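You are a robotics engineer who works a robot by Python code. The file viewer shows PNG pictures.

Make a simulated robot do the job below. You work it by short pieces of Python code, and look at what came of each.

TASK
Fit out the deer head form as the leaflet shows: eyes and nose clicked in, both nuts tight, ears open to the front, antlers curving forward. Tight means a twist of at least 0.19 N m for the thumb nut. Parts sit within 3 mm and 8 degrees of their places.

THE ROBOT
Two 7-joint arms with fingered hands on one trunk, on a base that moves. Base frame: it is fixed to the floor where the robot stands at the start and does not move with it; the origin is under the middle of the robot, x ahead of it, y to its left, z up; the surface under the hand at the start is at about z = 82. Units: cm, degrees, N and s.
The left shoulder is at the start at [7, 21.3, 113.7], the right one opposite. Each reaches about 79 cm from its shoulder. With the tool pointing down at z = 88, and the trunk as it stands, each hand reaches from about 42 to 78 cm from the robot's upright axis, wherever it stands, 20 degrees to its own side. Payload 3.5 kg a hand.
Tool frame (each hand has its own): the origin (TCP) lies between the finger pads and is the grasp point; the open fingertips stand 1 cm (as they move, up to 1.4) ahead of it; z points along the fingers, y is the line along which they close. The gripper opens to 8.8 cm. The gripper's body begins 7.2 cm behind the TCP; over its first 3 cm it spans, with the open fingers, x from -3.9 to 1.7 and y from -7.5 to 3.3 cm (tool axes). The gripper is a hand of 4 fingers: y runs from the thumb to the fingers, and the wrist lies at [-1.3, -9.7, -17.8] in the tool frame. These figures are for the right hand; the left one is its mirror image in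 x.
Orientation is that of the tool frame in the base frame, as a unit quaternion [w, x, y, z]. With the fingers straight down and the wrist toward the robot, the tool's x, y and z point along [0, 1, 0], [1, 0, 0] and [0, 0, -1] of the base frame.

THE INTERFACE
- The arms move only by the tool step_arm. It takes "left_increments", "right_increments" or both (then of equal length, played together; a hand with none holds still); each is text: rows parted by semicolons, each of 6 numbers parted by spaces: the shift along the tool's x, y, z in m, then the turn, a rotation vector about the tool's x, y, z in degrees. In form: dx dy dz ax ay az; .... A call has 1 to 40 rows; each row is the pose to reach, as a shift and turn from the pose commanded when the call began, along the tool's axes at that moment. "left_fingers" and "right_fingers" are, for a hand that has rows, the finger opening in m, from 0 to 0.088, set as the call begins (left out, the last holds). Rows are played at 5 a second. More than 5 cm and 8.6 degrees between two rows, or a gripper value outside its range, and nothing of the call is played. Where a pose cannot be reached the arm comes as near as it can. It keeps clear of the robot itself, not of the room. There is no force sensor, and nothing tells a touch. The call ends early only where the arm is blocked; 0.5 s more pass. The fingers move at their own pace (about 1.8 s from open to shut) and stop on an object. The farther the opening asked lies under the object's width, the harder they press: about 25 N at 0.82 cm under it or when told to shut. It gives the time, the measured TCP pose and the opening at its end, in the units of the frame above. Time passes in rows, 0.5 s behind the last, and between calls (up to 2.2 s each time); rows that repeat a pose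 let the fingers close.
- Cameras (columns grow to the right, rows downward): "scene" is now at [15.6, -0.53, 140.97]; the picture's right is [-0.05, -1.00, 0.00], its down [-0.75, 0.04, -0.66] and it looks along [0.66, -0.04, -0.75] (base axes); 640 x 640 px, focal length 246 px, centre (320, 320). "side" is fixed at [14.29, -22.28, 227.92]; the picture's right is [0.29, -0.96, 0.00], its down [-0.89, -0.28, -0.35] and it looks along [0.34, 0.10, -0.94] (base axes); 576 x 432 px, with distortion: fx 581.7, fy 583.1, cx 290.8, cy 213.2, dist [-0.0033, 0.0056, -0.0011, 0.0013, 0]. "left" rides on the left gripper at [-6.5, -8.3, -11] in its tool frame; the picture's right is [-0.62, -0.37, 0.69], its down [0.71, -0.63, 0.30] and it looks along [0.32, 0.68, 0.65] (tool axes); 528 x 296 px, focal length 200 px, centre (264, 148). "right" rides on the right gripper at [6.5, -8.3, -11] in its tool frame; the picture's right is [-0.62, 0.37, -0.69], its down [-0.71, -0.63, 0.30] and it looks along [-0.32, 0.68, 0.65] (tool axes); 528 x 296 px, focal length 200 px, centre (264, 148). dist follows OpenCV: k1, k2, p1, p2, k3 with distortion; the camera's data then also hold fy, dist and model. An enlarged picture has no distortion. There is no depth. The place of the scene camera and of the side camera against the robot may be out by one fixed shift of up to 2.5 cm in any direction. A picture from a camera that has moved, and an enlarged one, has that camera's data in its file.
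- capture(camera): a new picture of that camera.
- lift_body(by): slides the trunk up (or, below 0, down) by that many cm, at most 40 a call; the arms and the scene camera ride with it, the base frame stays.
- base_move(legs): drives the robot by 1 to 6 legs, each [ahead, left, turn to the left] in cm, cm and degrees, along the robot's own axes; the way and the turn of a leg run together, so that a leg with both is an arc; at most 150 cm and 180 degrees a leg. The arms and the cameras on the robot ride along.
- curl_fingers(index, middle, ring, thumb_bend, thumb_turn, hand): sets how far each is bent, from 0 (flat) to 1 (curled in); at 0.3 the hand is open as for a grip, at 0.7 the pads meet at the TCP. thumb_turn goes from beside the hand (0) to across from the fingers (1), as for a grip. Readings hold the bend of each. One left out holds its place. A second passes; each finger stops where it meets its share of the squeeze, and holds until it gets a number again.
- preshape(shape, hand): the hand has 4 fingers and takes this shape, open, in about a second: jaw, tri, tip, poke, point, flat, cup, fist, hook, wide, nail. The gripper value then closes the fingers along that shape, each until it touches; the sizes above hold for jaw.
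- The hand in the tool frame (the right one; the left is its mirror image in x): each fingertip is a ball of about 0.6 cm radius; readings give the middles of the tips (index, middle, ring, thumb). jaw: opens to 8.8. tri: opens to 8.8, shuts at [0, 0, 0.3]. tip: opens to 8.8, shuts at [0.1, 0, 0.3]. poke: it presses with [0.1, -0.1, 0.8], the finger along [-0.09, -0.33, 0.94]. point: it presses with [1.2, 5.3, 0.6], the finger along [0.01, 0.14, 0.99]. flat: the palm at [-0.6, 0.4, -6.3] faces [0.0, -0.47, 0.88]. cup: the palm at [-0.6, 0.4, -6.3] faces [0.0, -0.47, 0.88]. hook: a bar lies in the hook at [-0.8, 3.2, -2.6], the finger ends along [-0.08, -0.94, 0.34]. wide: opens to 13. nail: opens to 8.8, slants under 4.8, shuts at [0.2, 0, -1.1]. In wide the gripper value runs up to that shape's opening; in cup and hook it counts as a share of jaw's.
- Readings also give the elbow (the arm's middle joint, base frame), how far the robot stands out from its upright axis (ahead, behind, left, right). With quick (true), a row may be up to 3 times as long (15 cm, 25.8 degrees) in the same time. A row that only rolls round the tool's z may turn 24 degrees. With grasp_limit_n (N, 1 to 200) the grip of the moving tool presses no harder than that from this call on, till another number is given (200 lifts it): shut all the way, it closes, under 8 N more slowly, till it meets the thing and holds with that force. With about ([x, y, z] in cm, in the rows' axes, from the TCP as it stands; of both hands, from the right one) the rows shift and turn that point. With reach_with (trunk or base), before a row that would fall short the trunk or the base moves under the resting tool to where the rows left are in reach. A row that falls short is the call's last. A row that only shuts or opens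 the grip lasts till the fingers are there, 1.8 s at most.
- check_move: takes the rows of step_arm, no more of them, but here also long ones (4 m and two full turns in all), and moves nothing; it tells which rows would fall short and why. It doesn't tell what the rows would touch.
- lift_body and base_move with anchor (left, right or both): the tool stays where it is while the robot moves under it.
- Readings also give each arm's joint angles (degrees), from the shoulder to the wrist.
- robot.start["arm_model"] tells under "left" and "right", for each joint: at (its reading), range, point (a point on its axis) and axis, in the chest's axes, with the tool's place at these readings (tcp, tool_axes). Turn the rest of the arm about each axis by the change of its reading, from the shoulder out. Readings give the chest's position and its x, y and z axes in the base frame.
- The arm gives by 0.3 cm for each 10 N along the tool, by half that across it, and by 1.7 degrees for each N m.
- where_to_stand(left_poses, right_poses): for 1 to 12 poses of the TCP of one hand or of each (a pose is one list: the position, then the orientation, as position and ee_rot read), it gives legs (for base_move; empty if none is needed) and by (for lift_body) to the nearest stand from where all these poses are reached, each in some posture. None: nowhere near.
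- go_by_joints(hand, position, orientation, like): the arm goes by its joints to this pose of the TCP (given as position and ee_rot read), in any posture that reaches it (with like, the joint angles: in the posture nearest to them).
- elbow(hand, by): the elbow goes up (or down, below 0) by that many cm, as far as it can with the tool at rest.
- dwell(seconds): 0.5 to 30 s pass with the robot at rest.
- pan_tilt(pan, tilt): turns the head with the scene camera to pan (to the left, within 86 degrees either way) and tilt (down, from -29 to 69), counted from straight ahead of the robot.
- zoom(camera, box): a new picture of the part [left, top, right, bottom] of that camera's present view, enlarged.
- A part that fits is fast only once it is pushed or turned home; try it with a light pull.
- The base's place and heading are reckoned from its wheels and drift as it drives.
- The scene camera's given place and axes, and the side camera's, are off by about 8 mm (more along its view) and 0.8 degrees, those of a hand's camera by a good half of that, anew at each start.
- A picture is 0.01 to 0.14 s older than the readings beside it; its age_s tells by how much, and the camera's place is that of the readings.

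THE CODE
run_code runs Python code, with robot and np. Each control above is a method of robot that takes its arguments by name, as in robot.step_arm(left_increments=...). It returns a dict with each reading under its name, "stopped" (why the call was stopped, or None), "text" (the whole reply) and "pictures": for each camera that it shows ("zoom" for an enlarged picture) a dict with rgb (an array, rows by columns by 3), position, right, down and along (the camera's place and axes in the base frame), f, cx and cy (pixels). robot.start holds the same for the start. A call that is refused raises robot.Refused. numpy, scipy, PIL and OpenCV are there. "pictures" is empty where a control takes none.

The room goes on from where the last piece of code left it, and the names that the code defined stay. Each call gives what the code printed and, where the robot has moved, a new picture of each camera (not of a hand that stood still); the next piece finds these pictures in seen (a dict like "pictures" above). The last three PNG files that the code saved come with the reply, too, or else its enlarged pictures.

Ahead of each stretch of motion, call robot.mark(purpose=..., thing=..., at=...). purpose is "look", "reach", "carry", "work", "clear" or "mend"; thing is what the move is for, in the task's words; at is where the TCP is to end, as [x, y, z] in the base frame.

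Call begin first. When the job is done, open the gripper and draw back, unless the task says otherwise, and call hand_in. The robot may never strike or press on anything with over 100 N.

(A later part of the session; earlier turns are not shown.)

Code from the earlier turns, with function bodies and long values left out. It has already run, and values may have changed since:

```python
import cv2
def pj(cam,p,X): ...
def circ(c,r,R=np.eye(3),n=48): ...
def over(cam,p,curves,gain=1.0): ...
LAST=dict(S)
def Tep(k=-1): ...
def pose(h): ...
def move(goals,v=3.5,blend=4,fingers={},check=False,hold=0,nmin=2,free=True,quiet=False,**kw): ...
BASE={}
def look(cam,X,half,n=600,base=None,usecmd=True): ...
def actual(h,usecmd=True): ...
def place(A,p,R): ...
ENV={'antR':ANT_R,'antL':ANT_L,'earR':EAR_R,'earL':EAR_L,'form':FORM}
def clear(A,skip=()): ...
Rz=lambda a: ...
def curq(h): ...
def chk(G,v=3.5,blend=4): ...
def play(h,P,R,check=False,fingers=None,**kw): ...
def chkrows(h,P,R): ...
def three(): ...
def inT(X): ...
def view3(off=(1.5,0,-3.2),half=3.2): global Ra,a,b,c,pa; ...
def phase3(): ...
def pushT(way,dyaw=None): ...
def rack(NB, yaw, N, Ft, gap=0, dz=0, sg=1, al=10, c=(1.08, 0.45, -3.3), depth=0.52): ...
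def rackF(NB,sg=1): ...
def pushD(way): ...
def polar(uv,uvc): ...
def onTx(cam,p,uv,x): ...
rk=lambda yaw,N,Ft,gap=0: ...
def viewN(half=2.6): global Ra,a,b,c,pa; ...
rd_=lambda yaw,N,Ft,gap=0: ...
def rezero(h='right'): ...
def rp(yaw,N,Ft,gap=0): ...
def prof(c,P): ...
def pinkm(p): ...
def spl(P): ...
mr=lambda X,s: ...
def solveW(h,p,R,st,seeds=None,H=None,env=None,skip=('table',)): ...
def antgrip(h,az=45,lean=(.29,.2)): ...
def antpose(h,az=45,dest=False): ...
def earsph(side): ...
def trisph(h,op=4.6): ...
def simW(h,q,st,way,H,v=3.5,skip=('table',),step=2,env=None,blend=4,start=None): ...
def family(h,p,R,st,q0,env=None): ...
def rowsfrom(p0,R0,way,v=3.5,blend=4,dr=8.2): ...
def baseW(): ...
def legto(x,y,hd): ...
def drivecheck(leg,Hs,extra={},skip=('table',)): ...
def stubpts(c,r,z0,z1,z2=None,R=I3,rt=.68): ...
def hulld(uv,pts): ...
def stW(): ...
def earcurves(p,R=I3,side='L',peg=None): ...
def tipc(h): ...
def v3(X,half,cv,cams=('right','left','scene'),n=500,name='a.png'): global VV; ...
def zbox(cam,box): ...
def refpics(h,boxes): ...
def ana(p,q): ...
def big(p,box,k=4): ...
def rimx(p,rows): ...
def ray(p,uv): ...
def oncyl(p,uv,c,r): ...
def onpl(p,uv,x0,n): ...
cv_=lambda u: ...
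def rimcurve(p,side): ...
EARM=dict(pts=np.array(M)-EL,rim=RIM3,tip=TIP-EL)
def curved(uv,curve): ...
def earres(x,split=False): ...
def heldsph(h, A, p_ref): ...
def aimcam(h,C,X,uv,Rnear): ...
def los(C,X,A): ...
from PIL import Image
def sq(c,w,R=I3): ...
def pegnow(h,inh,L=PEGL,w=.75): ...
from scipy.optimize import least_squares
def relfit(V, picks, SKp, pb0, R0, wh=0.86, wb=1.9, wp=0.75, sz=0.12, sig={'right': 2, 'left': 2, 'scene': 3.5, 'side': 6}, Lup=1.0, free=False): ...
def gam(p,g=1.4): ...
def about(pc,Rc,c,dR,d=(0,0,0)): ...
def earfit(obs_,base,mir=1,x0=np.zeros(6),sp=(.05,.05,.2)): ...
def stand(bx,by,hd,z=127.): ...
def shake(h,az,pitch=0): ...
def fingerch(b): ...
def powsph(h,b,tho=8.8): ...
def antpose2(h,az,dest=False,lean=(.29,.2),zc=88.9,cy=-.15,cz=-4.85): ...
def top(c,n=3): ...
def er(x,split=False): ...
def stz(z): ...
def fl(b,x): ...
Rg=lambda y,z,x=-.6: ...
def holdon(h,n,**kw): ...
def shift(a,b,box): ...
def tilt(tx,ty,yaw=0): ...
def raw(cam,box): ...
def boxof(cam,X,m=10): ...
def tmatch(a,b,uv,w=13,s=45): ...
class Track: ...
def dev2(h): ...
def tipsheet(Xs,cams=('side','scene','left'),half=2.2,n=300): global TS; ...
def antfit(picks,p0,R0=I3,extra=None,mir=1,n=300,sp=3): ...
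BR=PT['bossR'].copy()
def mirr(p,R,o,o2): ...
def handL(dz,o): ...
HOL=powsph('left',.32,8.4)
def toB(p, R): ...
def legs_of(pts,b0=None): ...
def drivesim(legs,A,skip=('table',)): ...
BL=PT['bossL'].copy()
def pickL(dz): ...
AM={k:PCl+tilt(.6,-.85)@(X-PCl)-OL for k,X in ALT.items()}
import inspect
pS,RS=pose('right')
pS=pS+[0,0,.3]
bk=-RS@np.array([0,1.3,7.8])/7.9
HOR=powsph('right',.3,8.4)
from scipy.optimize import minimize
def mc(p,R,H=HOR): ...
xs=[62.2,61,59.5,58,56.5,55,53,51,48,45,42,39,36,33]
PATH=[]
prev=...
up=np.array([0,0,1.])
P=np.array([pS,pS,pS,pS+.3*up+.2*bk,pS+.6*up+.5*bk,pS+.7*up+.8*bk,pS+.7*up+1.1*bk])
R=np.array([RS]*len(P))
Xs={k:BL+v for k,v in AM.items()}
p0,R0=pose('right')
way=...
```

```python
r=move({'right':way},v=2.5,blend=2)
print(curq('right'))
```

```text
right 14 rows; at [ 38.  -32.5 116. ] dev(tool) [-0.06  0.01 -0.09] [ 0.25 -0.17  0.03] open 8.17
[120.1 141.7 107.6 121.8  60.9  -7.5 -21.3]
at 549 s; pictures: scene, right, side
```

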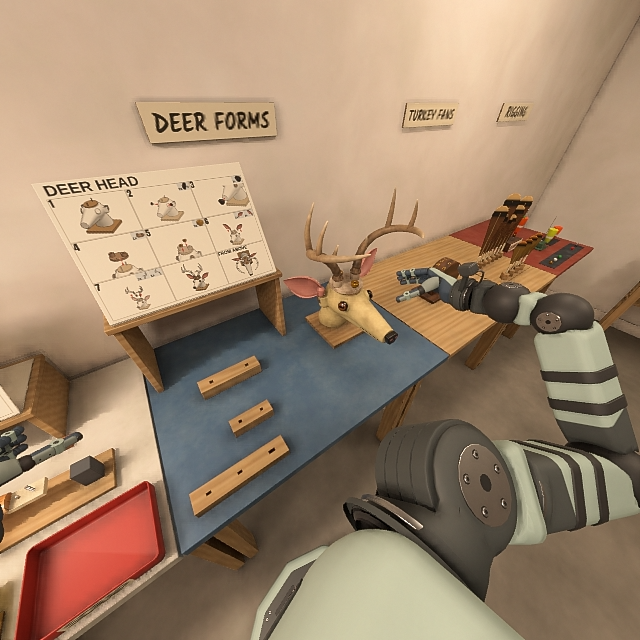

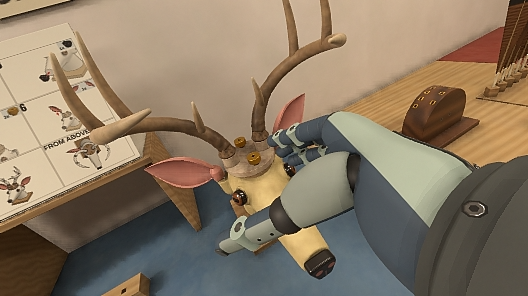

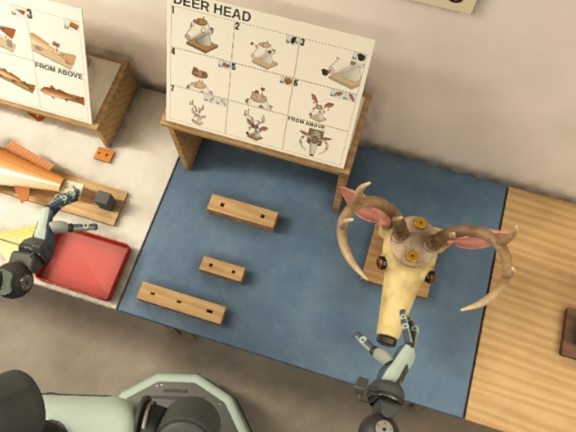

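```python
X=np.array([60.67,-36.5,105.5])
ims=[]
for c,hf in (('right',8),('scene',8),('side',8)):
    p=look(c,X,hf,640);ims.append(over(c,p,[BL,BR],1.4))
Image.fromarray(np.hstack(ims)).save('b.png')
ims=[]
for c,hf in (('right',24),('scene',24),('side',26)):
    try:
        p=look(c,np.array([56,-36.5,108]),hf,640);ims.append(over(c,p,[],1.3))
    except Exception as e: print(c,e)
Image.fromarray(np.hstack(ims)).save('c.png')
z=robot.zoom(camera='scene',box=[25,150,285,340])
Image.fromarray(z['pictures']['zoom']['rgb']).save('d.png')
```

```text
at 549 s; pictures: b.png, c.png, d.png
```

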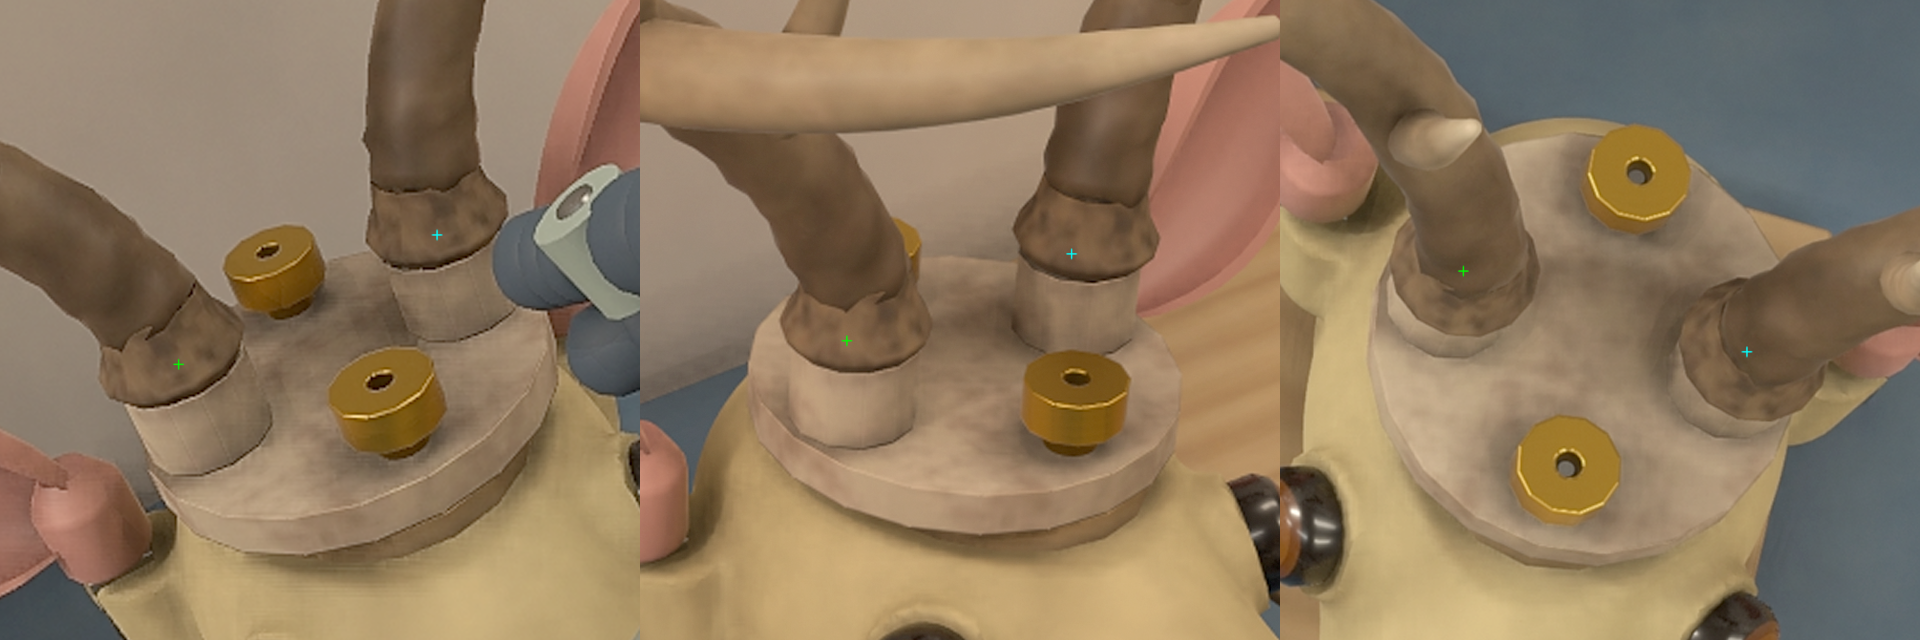

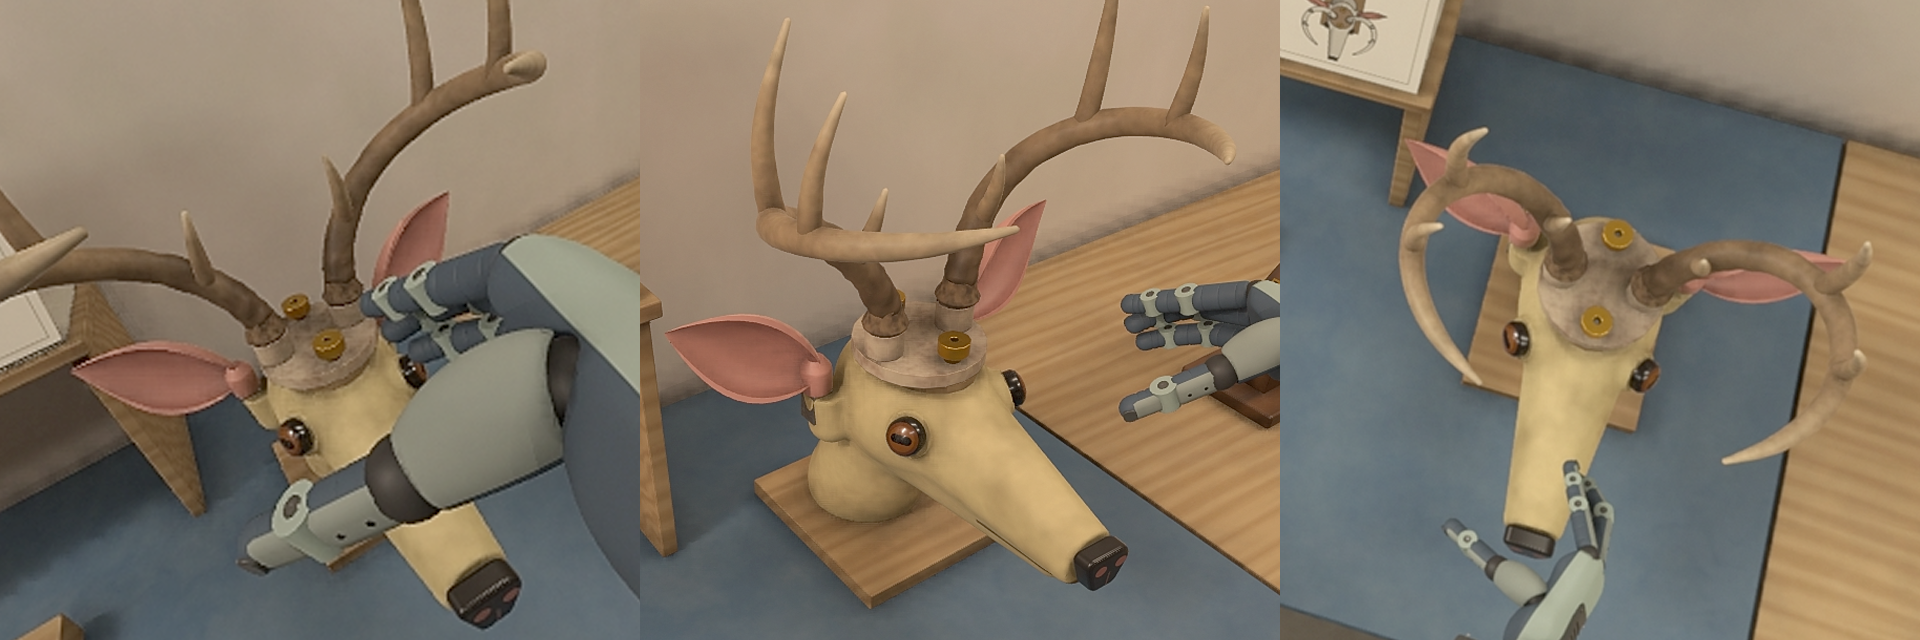

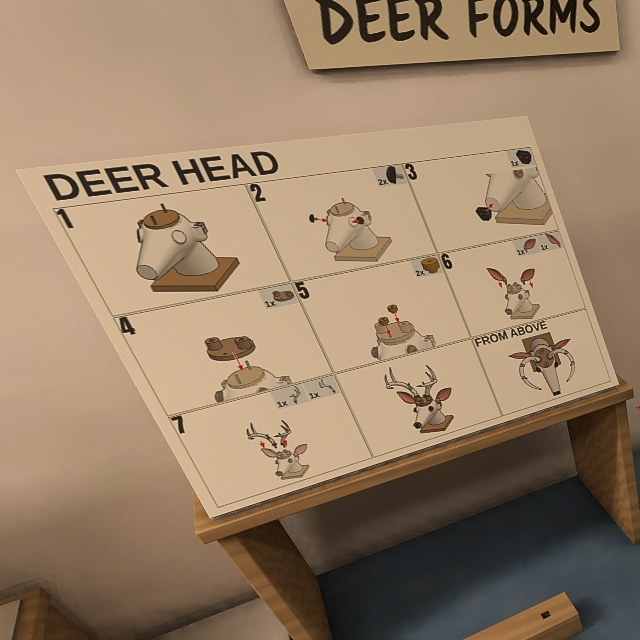

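```python
Xs={k:BL+v for k,v in AM.items()}
tipsheet(Xs,cams=('side','scene'))
ims=[]
for c in ('scene','right','side'):
    row=[]
    for X in (BL,BR):
        p=look(c,X,2.8,420);row.append(over(c,p,[],1.6))
    ims.append(np.vstack(row))
Image.fromarray(np.hstack(ims)).save('b.png')
print([k for k in BASE if k[0]=='side'][-25:])
```

```text
[('side', 464.7), ('side', 469.9), ('side', 473.9), ('side', 475.7), ('side', 478.8), ('side', 480.3), ('side', 482.4), ('side', 484.7), ('side', 485.9), ('side', 490.1), ('side', 494.7), ('side', 502.8), ('side', 504.4), ('side', 506.1), ('side', 508.8), ('side', 511.0), ('side', 518.6), ('side', 520.1), ('side', 524.6), ('side', 532.6), ('side', 540.2), ('side', 541.7), ('side', 543.1), ('side', 545.0), ('side', 548.8)]
at 549 s; pictures: a.png, b.png
```

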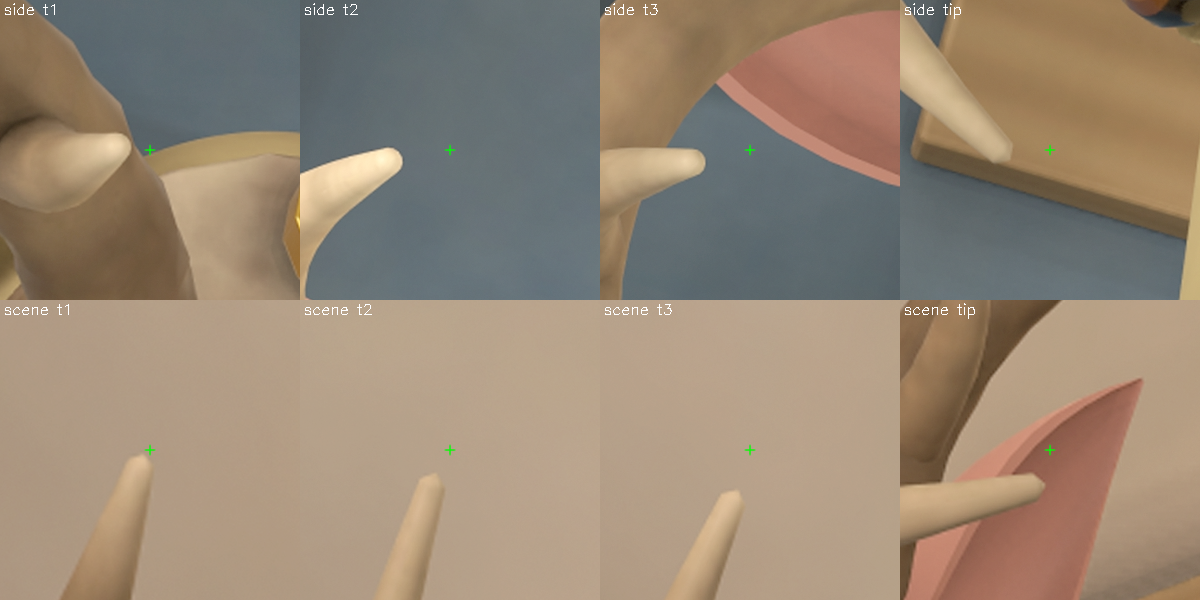

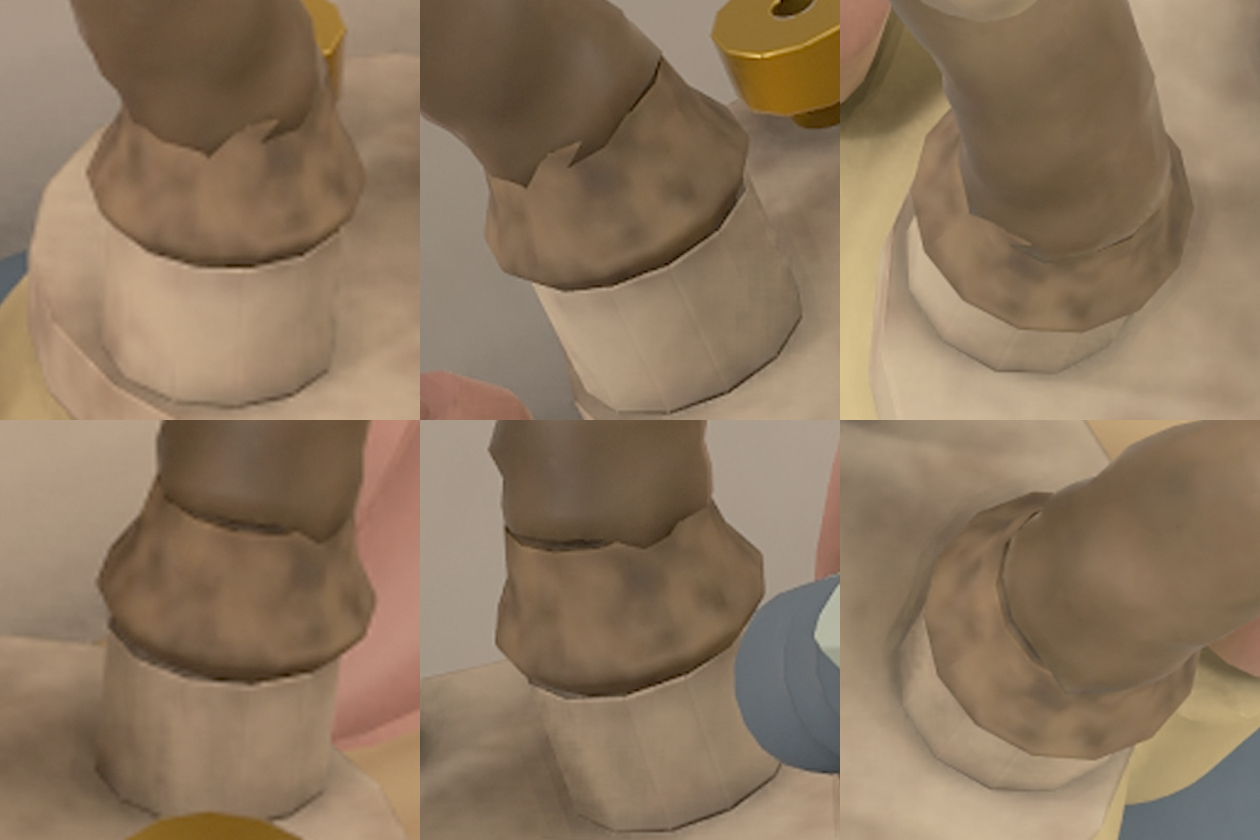

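```python
picks={('side','t1'):(117,145),('side','t2'):(391,160),('side','t3'):(693,161),('side','tip'):(1000,151),
('scene','t1'):(139,463),('scene','t2'):(432,482),('scene','t3'):(731,499),('scene','tip'):(1036,486)}
fit=antfit(picks,BL)
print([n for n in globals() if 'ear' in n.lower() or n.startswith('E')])
Xs={'eL':np.array([66.9,-17.4,108.3]),'eR':np.array([66.9,-55.8,108.3])}
tipsheet(Xs,cams=('side','scene','right'),half=2.0)
```

```text
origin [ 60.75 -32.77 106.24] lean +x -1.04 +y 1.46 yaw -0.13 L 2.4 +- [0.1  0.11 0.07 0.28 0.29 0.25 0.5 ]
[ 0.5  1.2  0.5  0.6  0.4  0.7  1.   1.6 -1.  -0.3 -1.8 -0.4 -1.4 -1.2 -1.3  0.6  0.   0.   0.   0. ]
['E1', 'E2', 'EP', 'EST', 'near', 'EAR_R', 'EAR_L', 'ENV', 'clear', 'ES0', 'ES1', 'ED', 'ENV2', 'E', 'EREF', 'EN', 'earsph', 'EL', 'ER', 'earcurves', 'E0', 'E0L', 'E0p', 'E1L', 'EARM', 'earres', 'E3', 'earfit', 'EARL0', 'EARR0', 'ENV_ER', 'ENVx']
at 549 s; pictures: a.png
```

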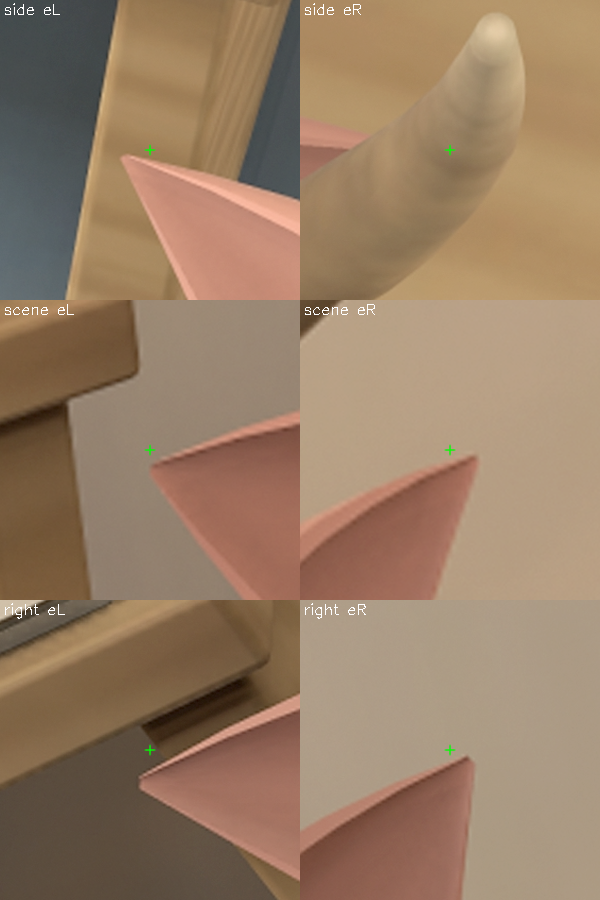

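```python
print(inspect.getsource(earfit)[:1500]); print(EARM if not hasattr(EARM,'shape') else EARM.shape)
print(np.round(ENV['earL'][:6],2),np.round(ENV['earR'][:6],2))
bL=ENV['earL'][0,:3];bR=ENV['earR'][0,:3]
rows=[]
for X in (bL,bR):
    rows.append(np.hstack([over(c,look(c,X,3.5,420),[X],1.5) for c in ('scene','right','side')]))
Image.fromarray(np.vstack(rows)).save('a.png')
ks=[k for k in BASE if k[0]=='side' and k[1]>440]
ims=[cv2.resize(BASE[k]['rgb'][195:285,380:470],(450,450),interpolation=cv2.INTER_CUBIC) for k in (ks[0],('side',524.6),ks[-1])]
print(ks[0])
Image.fromarray(np.hstack(ims)).save('b.png')
```

```text
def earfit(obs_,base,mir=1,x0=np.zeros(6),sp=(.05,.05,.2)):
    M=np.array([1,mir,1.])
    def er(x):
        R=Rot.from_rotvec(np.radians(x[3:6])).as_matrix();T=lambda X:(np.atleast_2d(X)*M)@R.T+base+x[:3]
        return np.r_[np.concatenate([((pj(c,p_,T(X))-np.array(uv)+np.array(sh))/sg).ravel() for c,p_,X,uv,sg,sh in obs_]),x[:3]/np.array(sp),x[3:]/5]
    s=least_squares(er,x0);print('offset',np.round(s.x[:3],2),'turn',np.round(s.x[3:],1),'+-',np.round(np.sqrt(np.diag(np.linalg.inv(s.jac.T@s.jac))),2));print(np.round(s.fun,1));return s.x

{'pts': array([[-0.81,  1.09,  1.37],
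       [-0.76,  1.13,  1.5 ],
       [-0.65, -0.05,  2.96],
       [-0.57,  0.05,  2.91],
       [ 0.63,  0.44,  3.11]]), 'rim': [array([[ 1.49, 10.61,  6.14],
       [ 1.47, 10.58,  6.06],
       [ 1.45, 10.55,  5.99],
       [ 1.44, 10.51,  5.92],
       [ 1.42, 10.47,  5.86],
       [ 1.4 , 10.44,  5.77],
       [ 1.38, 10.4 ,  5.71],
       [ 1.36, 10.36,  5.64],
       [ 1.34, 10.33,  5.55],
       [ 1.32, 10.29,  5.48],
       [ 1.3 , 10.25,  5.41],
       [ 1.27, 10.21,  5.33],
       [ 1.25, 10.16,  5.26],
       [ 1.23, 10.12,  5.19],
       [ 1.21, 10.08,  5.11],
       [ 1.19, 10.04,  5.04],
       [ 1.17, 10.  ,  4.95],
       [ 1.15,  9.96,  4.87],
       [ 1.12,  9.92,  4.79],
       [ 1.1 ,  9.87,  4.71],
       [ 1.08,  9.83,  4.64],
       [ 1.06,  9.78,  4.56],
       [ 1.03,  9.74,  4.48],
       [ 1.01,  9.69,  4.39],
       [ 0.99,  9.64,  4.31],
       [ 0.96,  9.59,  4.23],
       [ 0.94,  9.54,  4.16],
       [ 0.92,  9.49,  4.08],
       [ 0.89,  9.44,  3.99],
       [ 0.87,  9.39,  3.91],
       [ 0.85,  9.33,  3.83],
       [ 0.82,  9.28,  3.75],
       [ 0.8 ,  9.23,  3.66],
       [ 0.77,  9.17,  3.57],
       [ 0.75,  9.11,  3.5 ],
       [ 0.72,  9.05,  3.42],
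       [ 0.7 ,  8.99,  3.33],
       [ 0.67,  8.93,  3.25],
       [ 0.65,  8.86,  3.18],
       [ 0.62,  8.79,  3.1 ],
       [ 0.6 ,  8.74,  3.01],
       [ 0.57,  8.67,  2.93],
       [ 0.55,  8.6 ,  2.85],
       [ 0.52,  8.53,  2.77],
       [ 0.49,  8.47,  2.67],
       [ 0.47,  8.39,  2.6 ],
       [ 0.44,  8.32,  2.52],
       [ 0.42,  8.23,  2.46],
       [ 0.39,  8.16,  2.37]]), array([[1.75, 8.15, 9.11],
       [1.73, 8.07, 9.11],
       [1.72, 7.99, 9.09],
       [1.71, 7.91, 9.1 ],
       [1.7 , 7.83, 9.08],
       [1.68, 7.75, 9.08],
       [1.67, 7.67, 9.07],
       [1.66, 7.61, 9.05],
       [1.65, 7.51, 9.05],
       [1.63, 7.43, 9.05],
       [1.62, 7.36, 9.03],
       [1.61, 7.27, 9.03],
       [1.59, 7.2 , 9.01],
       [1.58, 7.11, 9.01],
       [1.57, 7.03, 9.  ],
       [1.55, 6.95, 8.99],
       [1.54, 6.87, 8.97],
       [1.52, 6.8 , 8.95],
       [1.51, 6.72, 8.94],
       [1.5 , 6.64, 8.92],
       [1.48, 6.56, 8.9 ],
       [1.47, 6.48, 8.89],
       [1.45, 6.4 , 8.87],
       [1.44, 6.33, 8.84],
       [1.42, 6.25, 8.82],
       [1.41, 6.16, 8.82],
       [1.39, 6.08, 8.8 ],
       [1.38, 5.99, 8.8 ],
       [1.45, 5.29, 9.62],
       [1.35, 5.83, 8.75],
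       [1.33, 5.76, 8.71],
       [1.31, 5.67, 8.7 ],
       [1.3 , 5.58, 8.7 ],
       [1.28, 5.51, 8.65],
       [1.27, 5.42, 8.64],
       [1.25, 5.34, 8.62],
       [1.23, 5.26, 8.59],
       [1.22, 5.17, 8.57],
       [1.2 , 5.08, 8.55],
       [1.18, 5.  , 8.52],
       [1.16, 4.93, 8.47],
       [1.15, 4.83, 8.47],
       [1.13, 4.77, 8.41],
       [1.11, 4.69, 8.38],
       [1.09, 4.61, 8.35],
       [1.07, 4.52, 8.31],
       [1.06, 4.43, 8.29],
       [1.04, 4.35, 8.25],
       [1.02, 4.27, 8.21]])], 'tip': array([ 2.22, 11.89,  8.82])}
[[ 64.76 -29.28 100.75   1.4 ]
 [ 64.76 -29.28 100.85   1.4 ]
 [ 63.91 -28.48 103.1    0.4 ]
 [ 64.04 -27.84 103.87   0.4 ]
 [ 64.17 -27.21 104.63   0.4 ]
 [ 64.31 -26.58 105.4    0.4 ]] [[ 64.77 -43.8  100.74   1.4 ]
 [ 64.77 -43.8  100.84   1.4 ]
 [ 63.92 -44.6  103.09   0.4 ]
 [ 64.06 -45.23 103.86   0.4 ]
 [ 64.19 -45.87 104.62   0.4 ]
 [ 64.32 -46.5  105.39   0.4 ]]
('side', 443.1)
at 549 s; pictures: a.png, b.png
```

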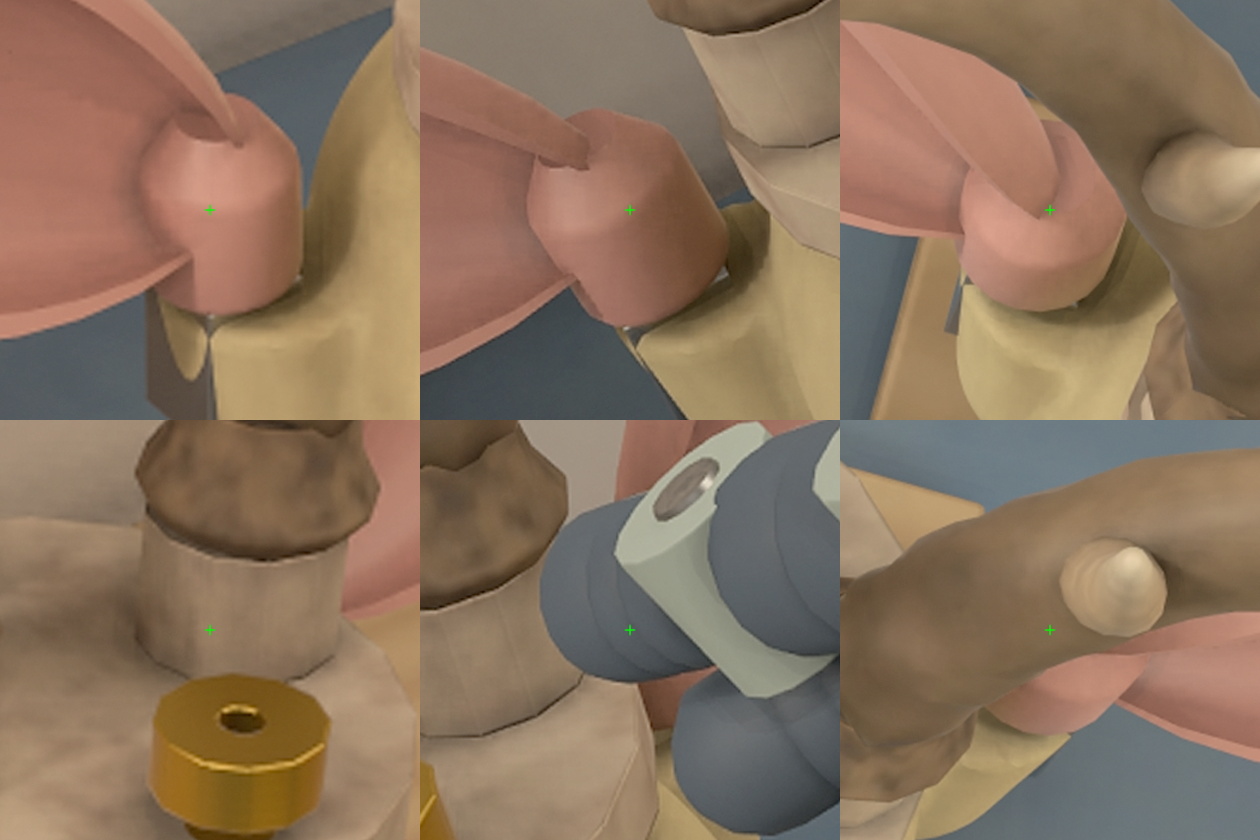

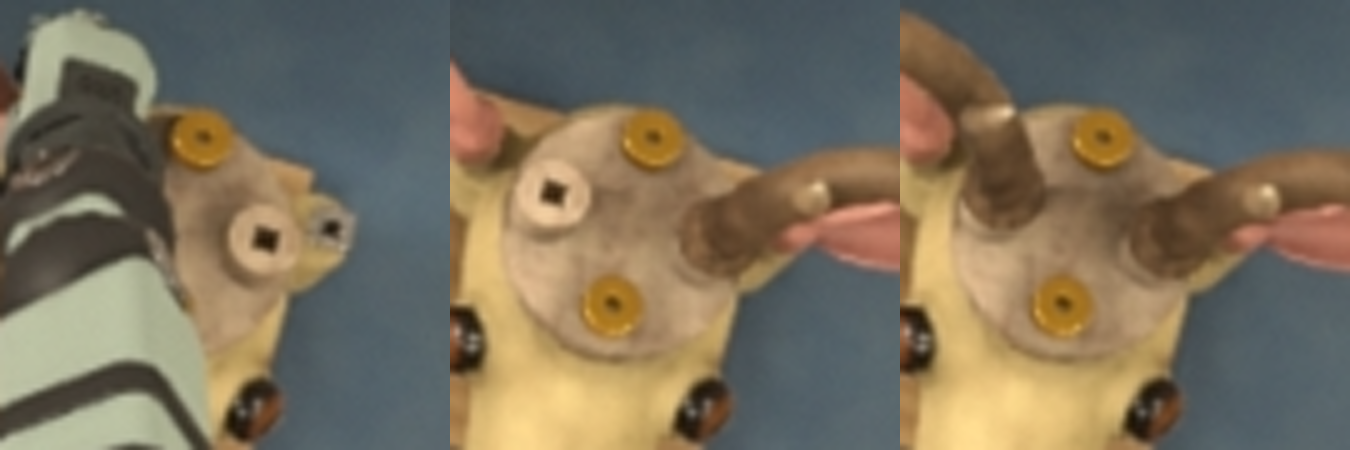

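```python
def tri(k,ob,X0):
    s=least_squares(lambda X:np.concatenate([(pj(c,TS[(c,k)],X)[0]-np.array(uv)%300)/6 for c,uv in ob.items()]),X0);return s.x,np.round(s.fun,1)
for k,ob,b,m in (('eL',{'side':(123,157),'scene':(152,466),'right':(140,780)},np.array([64.76,-29.28,99.5]),1),('eR',{'scene':(477,457),'right':(470,760)},np.array([64.77,-43.8,99.5]),-1)):
    X,f=tri(k,ob,Xs[k]);n=EARM['tip']*[1,m,1];v=X-b
    print(k,np.round(X,2),f,'len',round(np.linalg.norm(v),2),round(np.linalg.norm(n),2),'angle',round(np.degrees(np.arccos(v@n/np.linalg.norm(v)/np.linalg.norm(n))),1))
print({k:round(float(v),1) for k,v in clear(place(HOR,*actual('right'))).items() if v<20})
print({k:round(float(v),1) for k,v in clear(place(HOL,*actual('left'))).items() if v<20})
print(LAST['left_opening'],LAST['right_opening'],LAST['left_shape'],LAST['right_shape'])
p=look('side',np.array([64.77,-44.3,100.5]),4,700);Image.fromarray(over('side',p,[circ(np.array([64.77,-43.8,100.0]),1.4)] if False else [],1.5)).save('a.png')
```

```text
eL [ 66.68 -17.18 108.17] [ 1.   1.2 -1.3  0.9 -0.3 -1.1] len 15.01 14.97 angle 1.5
eR [ 66.42 -55.79 108.32] [-0.2  0.8  0.  -0.8] len 14.98 14.97 angle 2.2
{'form': 15.1, 'plate': 16.3, 'antR': 9.0, 'antL': 9.5, 'ftop': 18.4}
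{}
8.15 8.17 jaw jaw
at 549 s; pictures: a.png
```

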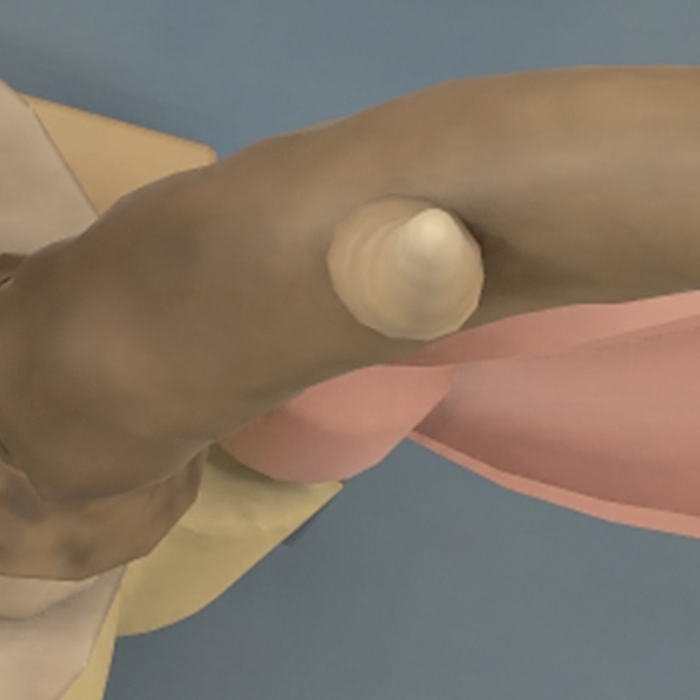

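Request:
hand_in()

```text
Handed in.
```

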